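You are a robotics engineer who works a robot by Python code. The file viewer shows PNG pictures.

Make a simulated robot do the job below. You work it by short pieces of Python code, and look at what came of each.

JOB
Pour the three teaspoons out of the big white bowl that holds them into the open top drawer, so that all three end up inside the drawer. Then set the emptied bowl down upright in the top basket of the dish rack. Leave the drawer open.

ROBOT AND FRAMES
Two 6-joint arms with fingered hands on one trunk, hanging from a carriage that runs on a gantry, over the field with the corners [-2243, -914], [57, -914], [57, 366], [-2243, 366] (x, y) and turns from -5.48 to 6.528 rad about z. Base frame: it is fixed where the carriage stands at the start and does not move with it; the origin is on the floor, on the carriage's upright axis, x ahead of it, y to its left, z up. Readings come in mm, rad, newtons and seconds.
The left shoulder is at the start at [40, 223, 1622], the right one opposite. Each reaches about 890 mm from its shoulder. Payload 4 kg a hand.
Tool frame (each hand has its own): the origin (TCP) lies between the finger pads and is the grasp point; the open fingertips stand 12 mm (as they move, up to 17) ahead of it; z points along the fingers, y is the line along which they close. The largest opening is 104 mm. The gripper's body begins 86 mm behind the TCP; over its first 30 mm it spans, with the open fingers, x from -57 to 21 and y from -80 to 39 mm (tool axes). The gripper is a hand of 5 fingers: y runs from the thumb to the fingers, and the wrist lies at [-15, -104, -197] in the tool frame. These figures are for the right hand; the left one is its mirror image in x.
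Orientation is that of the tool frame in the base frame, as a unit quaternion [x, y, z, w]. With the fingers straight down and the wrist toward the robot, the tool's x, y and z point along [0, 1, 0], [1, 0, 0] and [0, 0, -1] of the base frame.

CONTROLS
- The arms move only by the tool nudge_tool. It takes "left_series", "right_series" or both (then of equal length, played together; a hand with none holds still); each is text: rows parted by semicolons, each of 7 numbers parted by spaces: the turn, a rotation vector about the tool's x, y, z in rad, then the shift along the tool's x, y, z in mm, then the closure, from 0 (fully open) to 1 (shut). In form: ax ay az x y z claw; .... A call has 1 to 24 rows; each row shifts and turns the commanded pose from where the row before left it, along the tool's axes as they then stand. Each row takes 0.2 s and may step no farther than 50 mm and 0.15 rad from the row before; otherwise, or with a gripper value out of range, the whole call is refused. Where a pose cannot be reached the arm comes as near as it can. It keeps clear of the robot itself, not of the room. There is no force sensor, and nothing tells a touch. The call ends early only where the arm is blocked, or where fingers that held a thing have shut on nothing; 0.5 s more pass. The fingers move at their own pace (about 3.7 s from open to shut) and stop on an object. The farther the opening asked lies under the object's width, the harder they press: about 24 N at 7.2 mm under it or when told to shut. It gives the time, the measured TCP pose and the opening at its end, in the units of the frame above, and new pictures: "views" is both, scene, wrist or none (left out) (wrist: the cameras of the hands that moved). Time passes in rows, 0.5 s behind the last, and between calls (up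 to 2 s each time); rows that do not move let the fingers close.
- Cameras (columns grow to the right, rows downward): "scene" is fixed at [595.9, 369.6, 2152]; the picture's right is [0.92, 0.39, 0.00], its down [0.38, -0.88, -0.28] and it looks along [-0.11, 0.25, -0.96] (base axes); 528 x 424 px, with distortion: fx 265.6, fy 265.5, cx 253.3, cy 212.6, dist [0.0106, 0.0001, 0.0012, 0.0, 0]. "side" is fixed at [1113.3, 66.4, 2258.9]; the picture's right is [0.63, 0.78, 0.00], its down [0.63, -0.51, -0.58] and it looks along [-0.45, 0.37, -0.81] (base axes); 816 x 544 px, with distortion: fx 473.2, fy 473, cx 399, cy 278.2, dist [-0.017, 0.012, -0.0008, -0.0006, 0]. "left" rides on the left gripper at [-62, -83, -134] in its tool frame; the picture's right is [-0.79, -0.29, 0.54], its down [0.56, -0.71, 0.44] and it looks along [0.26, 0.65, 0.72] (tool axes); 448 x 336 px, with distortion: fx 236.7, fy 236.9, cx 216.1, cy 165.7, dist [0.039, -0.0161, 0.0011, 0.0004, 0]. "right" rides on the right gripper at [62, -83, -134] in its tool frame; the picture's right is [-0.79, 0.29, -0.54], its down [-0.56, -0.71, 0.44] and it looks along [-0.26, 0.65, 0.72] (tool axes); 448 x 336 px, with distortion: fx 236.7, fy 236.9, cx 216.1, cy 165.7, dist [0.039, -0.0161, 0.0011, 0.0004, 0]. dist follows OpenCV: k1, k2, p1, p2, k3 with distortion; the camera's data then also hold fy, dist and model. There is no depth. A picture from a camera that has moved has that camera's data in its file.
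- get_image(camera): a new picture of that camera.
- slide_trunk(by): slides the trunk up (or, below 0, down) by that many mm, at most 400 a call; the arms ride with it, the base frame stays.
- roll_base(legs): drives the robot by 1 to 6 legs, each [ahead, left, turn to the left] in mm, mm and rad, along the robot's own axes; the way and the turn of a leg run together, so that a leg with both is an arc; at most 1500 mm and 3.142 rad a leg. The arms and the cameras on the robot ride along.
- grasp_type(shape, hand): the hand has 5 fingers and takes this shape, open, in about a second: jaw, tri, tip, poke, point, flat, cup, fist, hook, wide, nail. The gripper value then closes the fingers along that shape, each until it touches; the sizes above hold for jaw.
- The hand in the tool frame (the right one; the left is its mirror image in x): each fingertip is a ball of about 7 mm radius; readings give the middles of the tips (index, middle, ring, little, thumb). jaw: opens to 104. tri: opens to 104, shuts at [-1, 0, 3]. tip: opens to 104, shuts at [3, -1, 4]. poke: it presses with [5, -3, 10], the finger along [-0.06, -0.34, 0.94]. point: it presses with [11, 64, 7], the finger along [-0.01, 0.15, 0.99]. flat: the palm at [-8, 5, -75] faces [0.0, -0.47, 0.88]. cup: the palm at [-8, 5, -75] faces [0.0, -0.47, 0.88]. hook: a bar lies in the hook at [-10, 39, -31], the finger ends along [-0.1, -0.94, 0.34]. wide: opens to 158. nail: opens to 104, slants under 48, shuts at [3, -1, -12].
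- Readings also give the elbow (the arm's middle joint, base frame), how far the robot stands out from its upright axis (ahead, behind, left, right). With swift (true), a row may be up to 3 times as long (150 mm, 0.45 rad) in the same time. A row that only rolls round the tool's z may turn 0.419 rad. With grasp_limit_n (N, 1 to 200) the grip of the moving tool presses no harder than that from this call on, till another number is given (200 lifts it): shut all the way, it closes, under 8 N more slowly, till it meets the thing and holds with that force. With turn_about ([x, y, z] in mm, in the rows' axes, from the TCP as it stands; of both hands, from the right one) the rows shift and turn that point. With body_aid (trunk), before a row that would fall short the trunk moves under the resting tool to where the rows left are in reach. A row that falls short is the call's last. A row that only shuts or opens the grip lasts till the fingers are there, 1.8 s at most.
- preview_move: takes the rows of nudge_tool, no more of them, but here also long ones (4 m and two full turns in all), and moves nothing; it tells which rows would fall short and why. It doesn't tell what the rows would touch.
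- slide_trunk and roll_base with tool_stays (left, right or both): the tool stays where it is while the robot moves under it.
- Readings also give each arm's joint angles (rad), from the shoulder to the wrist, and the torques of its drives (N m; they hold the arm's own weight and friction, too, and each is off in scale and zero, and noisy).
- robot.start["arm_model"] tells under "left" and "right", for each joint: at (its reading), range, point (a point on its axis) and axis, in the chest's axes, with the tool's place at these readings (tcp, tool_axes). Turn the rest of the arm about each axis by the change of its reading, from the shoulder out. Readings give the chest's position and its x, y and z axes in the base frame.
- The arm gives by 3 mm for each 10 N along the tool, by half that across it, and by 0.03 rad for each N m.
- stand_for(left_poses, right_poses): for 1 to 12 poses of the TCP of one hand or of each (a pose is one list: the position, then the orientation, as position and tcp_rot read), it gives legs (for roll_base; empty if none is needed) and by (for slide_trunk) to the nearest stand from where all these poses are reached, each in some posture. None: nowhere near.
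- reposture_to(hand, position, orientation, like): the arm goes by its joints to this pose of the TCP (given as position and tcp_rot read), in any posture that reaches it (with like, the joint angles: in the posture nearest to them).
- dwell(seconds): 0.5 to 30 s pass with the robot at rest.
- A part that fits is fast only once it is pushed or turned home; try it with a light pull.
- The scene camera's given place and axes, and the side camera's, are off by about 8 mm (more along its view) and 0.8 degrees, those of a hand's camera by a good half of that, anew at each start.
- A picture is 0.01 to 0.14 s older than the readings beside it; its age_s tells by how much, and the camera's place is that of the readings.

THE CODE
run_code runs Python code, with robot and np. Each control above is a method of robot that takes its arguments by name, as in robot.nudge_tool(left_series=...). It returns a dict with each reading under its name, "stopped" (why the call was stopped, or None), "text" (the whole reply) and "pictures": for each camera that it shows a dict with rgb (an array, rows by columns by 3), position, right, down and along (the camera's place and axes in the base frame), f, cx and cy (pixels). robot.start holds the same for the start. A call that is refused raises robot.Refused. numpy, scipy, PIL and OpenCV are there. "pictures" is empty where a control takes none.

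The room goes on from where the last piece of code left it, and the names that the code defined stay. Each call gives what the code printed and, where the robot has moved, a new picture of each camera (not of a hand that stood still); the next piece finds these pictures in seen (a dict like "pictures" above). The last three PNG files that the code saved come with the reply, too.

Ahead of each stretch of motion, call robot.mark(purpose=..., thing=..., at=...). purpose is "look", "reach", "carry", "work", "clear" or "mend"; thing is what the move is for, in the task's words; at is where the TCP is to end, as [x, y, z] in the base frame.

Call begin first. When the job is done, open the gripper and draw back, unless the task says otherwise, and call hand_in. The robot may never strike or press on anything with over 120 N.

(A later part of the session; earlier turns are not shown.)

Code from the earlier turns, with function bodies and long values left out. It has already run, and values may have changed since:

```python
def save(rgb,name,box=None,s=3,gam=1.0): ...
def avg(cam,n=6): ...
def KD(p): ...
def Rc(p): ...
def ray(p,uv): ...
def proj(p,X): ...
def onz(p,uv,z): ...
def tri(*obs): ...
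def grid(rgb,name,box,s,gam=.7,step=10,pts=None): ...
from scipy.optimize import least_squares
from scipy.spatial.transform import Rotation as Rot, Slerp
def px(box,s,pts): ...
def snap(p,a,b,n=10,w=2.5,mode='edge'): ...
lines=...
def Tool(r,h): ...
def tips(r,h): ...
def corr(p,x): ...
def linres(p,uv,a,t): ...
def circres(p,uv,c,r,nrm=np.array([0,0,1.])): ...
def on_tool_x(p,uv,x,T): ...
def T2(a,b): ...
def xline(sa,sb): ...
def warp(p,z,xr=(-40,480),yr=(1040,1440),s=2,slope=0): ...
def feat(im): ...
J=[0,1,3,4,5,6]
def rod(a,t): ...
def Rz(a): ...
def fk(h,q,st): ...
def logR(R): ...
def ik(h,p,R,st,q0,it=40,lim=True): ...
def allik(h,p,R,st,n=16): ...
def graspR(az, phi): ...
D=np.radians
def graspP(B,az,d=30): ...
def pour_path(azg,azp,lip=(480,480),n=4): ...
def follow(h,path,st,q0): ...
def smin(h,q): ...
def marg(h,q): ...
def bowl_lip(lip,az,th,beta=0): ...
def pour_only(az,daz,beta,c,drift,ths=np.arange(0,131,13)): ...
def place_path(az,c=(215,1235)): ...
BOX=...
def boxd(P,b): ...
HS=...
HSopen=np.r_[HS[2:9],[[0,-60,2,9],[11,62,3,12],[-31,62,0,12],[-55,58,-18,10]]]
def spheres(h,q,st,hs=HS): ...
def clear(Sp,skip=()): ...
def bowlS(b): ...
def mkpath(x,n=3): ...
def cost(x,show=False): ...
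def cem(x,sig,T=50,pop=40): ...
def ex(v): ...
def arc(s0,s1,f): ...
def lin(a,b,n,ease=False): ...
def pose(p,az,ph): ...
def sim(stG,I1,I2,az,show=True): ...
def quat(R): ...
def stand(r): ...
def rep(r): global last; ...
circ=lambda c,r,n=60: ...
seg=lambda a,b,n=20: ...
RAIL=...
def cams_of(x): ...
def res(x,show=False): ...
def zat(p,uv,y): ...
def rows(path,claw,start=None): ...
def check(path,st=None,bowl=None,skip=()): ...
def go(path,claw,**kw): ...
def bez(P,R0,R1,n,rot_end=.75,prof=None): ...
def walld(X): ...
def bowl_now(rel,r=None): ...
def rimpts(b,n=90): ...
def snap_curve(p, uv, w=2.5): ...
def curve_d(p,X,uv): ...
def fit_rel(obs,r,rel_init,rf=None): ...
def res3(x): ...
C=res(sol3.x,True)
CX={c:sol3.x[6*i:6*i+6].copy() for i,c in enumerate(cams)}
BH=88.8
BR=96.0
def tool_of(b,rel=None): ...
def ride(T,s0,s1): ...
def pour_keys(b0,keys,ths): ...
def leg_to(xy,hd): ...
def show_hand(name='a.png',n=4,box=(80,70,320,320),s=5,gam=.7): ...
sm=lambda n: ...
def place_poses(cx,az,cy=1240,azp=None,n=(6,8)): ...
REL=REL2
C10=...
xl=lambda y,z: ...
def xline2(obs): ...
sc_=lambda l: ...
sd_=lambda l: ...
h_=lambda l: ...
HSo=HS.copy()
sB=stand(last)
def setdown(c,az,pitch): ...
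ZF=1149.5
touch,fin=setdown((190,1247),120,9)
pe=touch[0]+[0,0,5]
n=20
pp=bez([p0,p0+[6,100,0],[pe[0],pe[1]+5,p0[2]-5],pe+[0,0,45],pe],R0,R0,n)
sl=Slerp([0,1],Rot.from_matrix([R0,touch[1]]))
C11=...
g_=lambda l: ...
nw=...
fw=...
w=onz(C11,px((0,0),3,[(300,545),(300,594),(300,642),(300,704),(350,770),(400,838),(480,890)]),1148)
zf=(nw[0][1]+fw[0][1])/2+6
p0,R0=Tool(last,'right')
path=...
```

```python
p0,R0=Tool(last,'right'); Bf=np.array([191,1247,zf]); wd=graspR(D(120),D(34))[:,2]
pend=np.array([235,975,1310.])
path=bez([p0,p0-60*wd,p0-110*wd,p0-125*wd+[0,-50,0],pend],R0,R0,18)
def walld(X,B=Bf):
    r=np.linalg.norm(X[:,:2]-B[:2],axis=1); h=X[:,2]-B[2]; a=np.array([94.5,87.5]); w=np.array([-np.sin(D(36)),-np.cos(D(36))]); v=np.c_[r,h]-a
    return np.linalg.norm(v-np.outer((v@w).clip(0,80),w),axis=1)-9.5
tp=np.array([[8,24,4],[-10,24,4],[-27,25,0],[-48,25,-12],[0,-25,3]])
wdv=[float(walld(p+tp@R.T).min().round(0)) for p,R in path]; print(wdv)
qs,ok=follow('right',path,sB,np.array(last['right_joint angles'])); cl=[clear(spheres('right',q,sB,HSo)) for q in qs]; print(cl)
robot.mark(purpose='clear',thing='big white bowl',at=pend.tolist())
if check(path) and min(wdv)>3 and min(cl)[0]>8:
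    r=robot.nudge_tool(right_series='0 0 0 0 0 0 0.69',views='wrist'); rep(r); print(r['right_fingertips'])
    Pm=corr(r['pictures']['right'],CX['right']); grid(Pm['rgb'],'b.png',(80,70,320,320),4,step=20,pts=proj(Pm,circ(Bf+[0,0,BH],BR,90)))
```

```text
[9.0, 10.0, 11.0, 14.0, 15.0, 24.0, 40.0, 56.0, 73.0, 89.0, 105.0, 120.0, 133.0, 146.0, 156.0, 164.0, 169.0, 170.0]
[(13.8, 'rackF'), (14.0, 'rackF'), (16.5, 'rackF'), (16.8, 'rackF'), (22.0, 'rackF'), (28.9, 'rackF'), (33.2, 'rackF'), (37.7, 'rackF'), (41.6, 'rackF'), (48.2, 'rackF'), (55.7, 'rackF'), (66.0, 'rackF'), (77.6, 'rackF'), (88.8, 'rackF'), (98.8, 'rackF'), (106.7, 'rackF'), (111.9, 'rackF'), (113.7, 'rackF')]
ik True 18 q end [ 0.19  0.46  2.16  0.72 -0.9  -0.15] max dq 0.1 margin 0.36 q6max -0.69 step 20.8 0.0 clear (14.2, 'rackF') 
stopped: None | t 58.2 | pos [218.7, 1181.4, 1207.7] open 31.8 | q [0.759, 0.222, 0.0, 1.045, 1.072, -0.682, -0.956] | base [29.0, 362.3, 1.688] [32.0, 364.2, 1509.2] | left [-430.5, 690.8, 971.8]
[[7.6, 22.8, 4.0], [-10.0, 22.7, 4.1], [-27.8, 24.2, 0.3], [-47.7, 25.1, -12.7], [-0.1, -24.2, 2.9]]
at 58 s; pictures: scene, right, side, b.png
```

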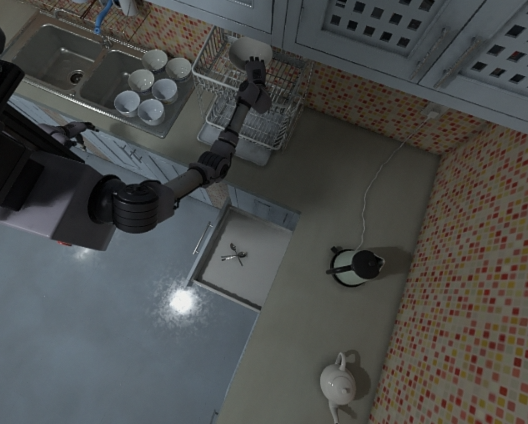

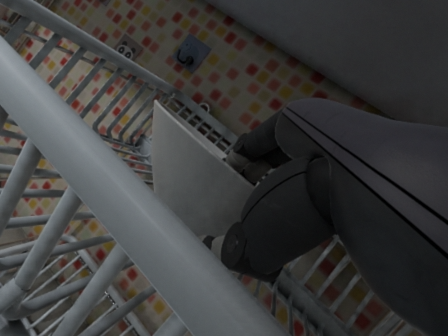

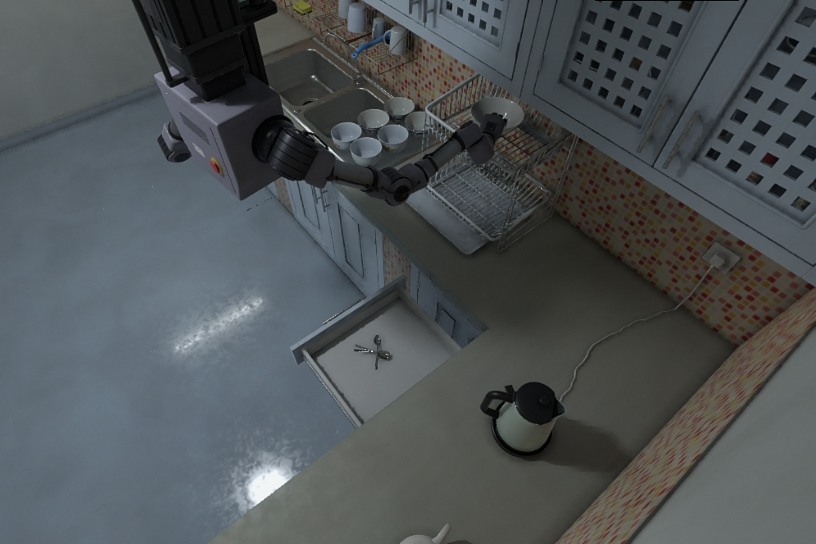

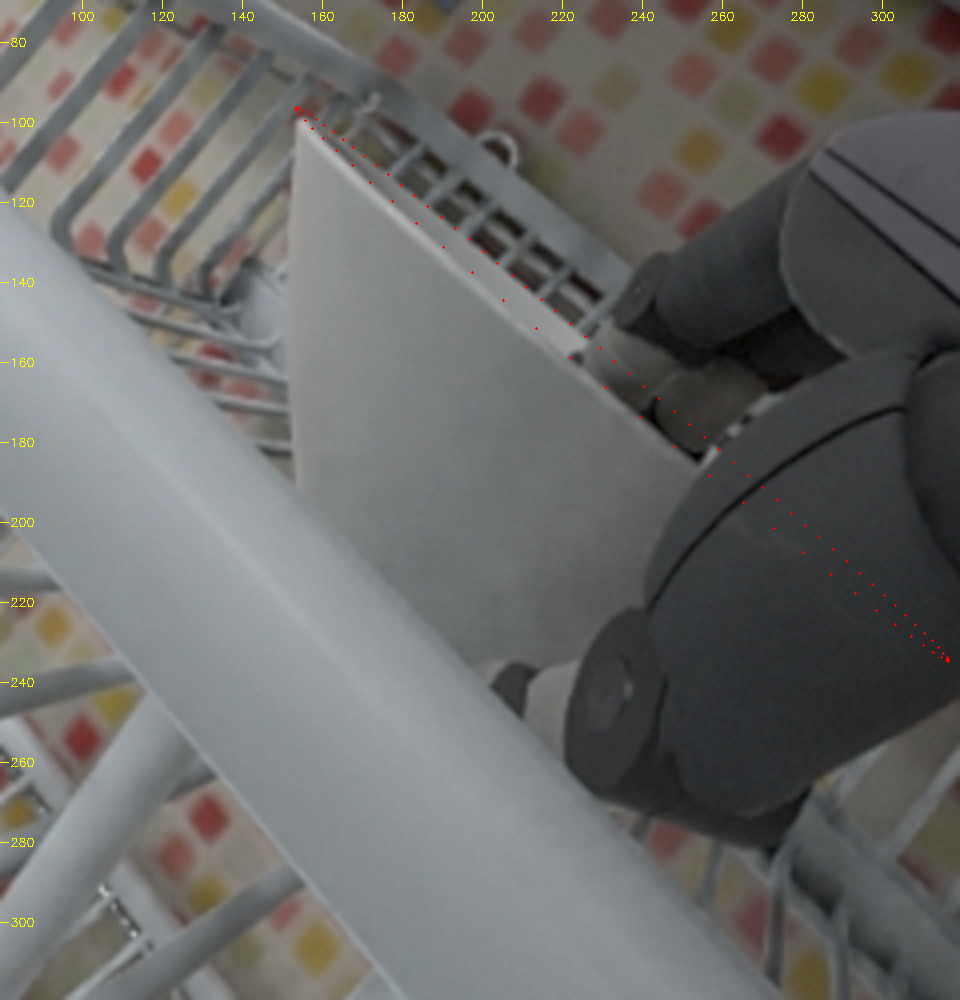

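```python
p0,R0=Tool(last,'right')
path=bez([p0,p0-60*wd,p0-110*wd,p0-125*wd+[0,-50,0],pend],R0,R0,18)
cw=np.r_[np.full(7,.69),np.linspace(.63,0,11)]
qs,ok=follow('right',path,sB,np.array(last['right_joint angles'])); co=[clear(spheres('right',q,sB,HSopen)) for q in qs[7:]]; print(min(co))
if ok and min(co)[0]>10:
    r=go(path,cw)
    Cf=corr(avg('right',4),CX['right'])
    grid(Cf['rgb'],'a.png',(0,0,448,336),3,step=20,pts=proj(Cf,np.r_[circ(Bf+[0,0,BH],BR),circ(Bf,33,30)]))
    Sf=avg('side',6)
    grid(Sf['rgb'],'b.png',(330,50,600,270),5,pts=proj(C['side'],circ(Bf+[0,0,BH],BR)))
    grid(Sf['rgb'],'c.png',(280,260,480,440),6,gam=.8)
```

```text
(8.3, 'rackF')
at 58 s; pictures: none, as the robot has not moved
```

```python
def hs_at(c):
    g=8+52*(1-c); return np.r_[HSo[2:11],[[0,-g,2,9],[2,-max(33,g-5),-25,11],[11,g+3,3,12],[-31,g+3,0,12],[-55,g,-18,10]]]
co=[clear(spheres('right',q,sB,hs_at(c))) for q,c in zip(qs,cw)]; print(co)
if ok and min(co)[0]>10:
    r=go(path,cw)
    Cf=corr(avg('right',4),CX['right'])
    grid(Cf['rgb'],'a.png',(0,0,448,336),3,step=20,pts=proj(Cf,np.r_[circ(Bf+[0,0,BH],BR),circ(Bf,33,30)]))
    Sf=avg('side',6)
    grid(Sf['rgb'],'b.png',(330,50,600,270),5,pts=proj(C['side'],circ(Bf+[0,0,BH],BR)))
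    grid(Sf['rgb'],'c.png',(280,260,480,440),6,gam=.8)
```

```text
[(14.8, 'rackF'), (15.3, 'rackF'), (17.7, 'rackF'), (18.1, 'rackF'), (23.1, 'rackF'), (30.3, 'rackF'), (34.9, 'rackF'), (34.6, 'rackF'), (37.3, 'rackF'), (42.2, 'rackF'), (51.3, 'rackF'), (64.1, 'rackF'), (78.3, 'rackF'), (83.9, 'cupb'), (88.5, 'cupb'), (92.1, 'cupb'), (93.7, 'cupb'), (92.3, 'cupb')]
stopped: None | t 62.3 | pos [234.3, 976.7, 1310.3] open 91.1 | q [0.195, 0.459, 0.0, 2.152, 0.721, -0.895, -0.154] | base [29.0, 362.3, 1.688] [32.0, 364.2, 1509.2] | left [-430.5, 690.8, 971.8]
at 63 s; pictures: scene, right, side, a.png, b.png, c.png
```

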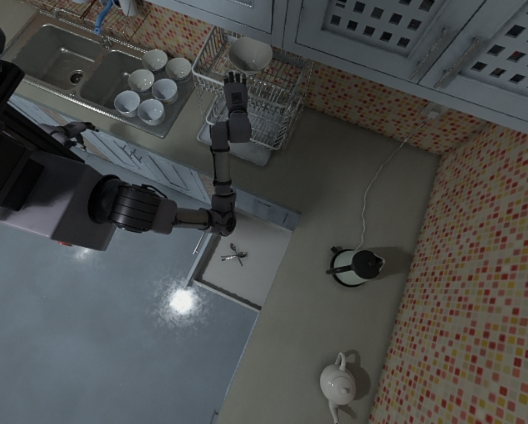

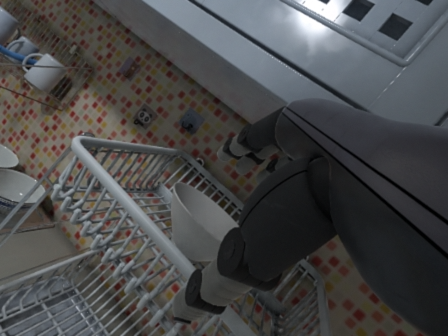

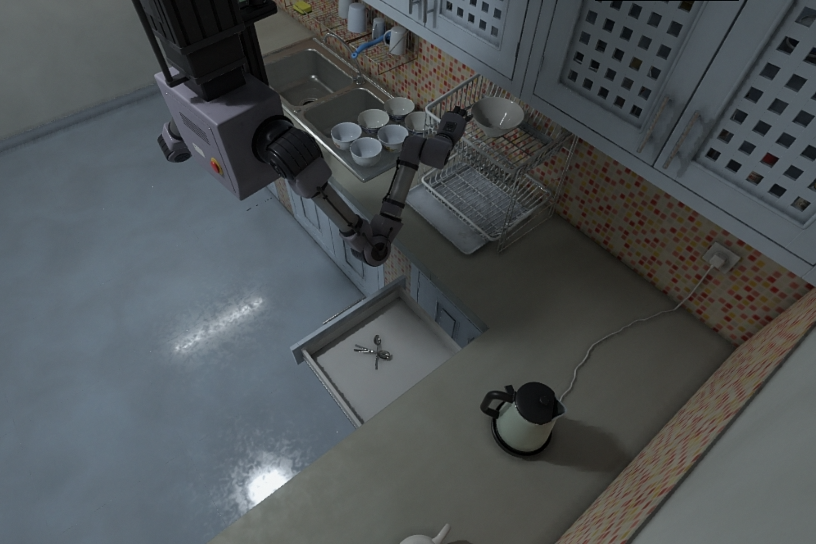

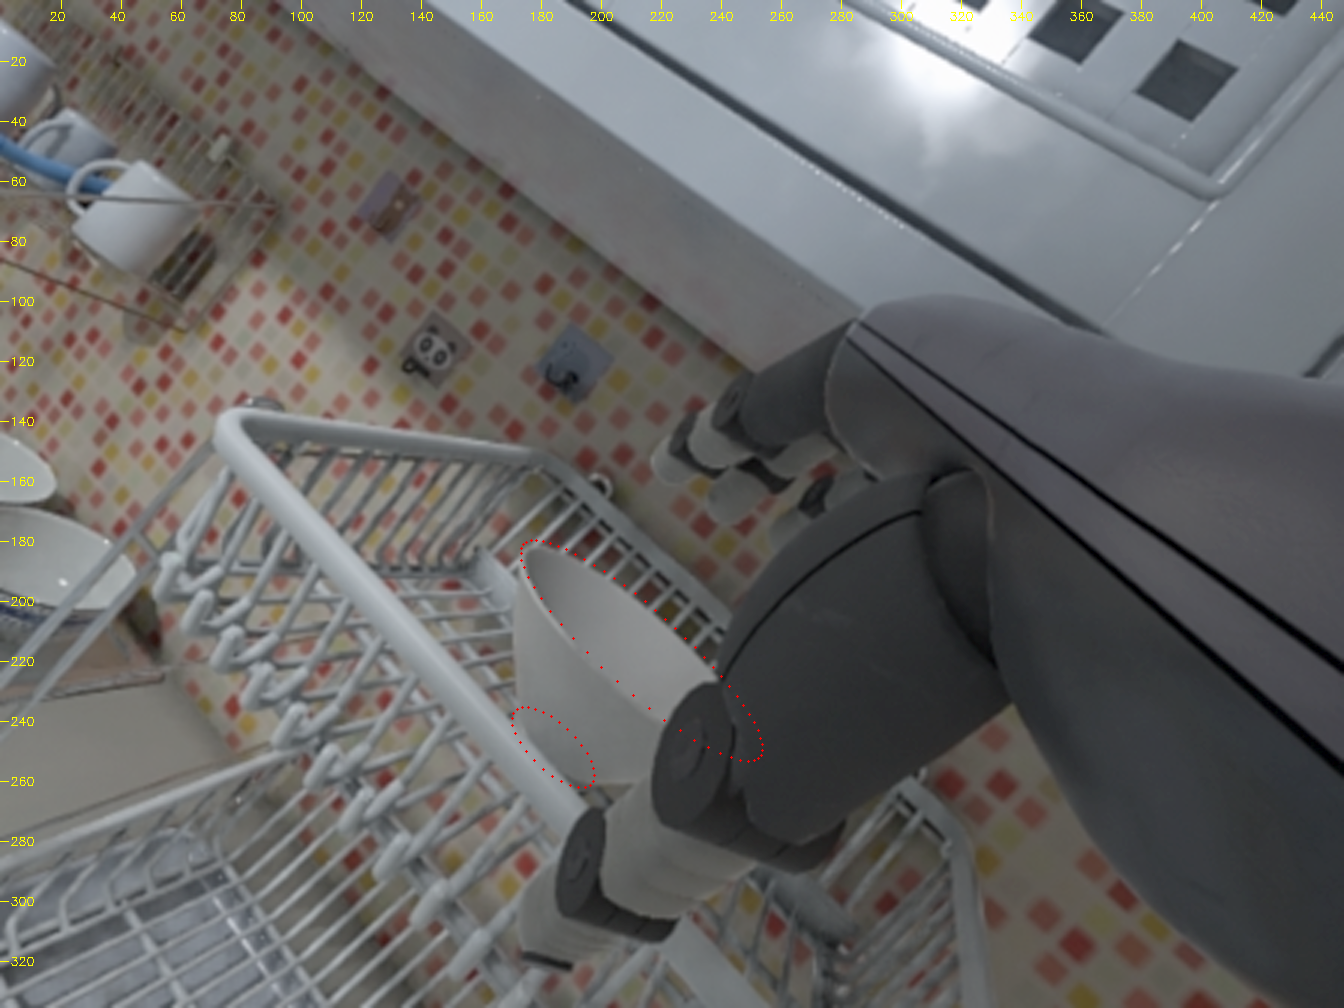

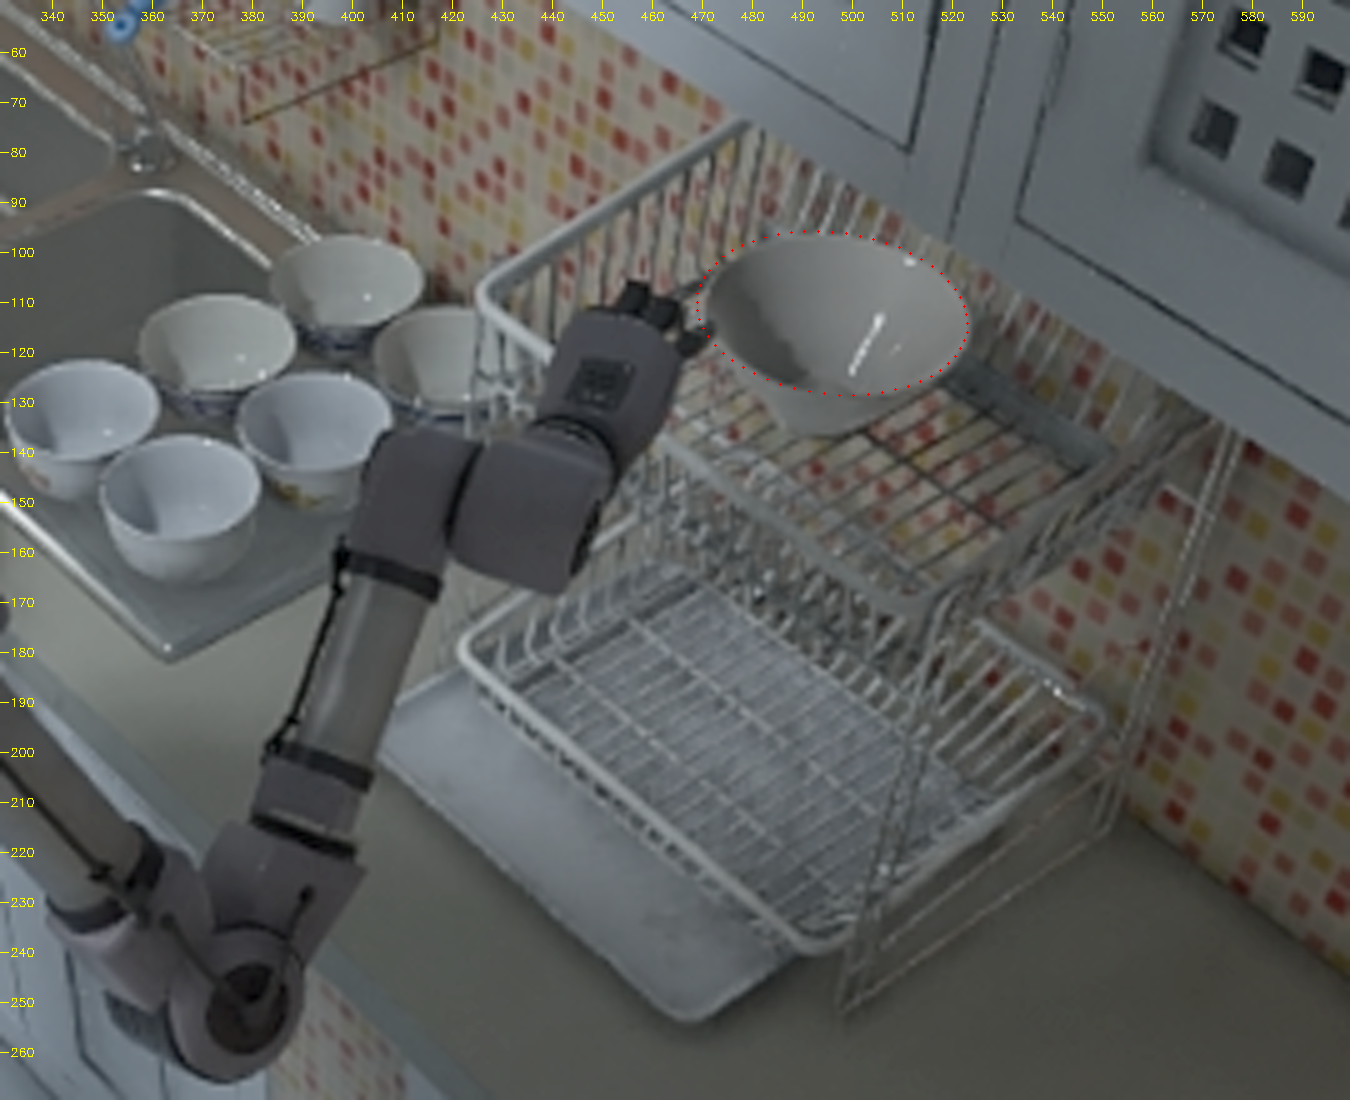

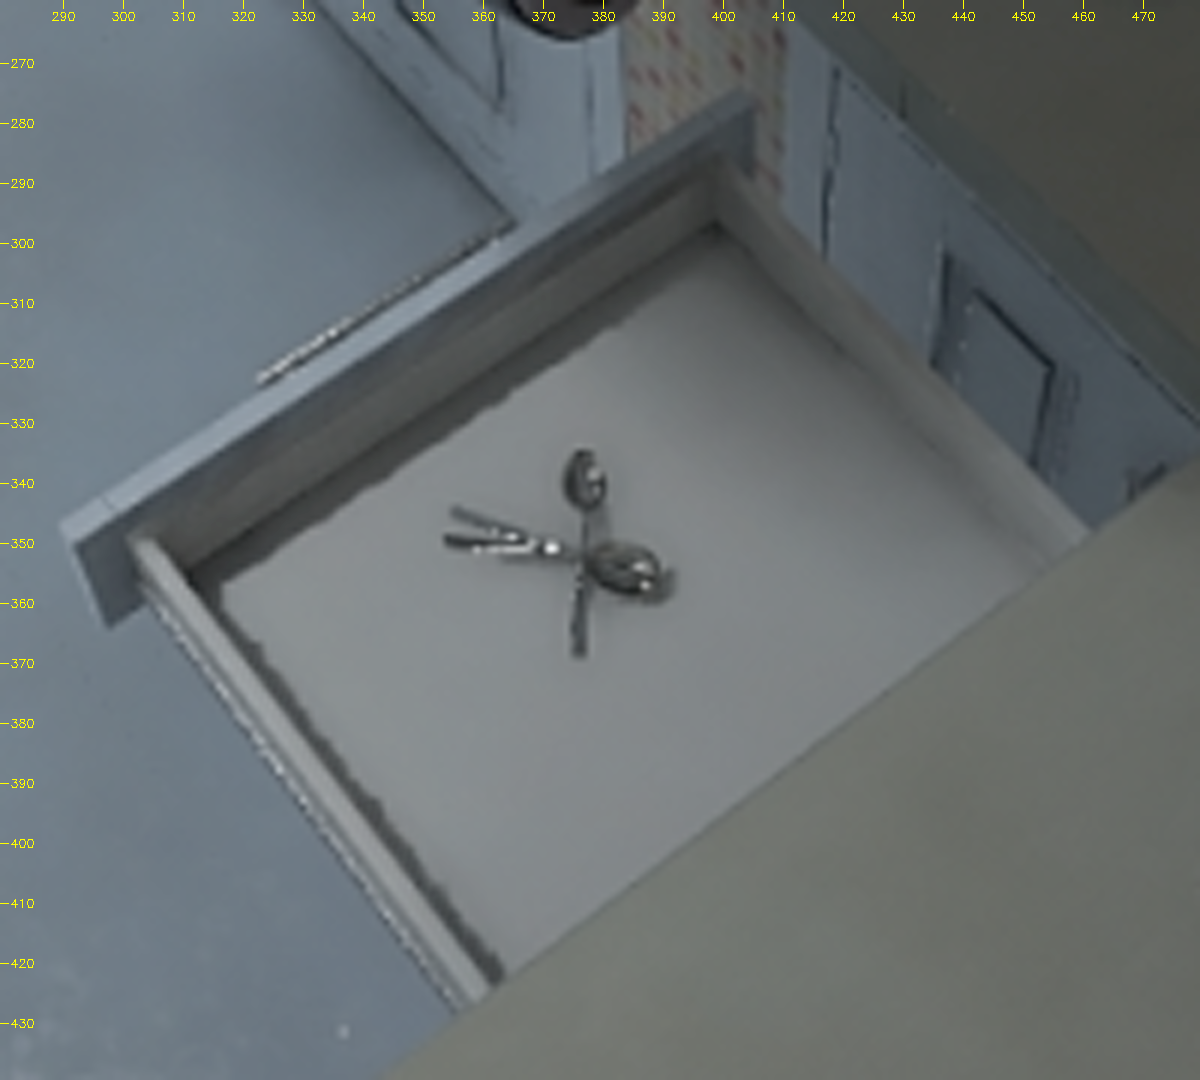

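Request:
hand_in()

```text
Handed in.
```

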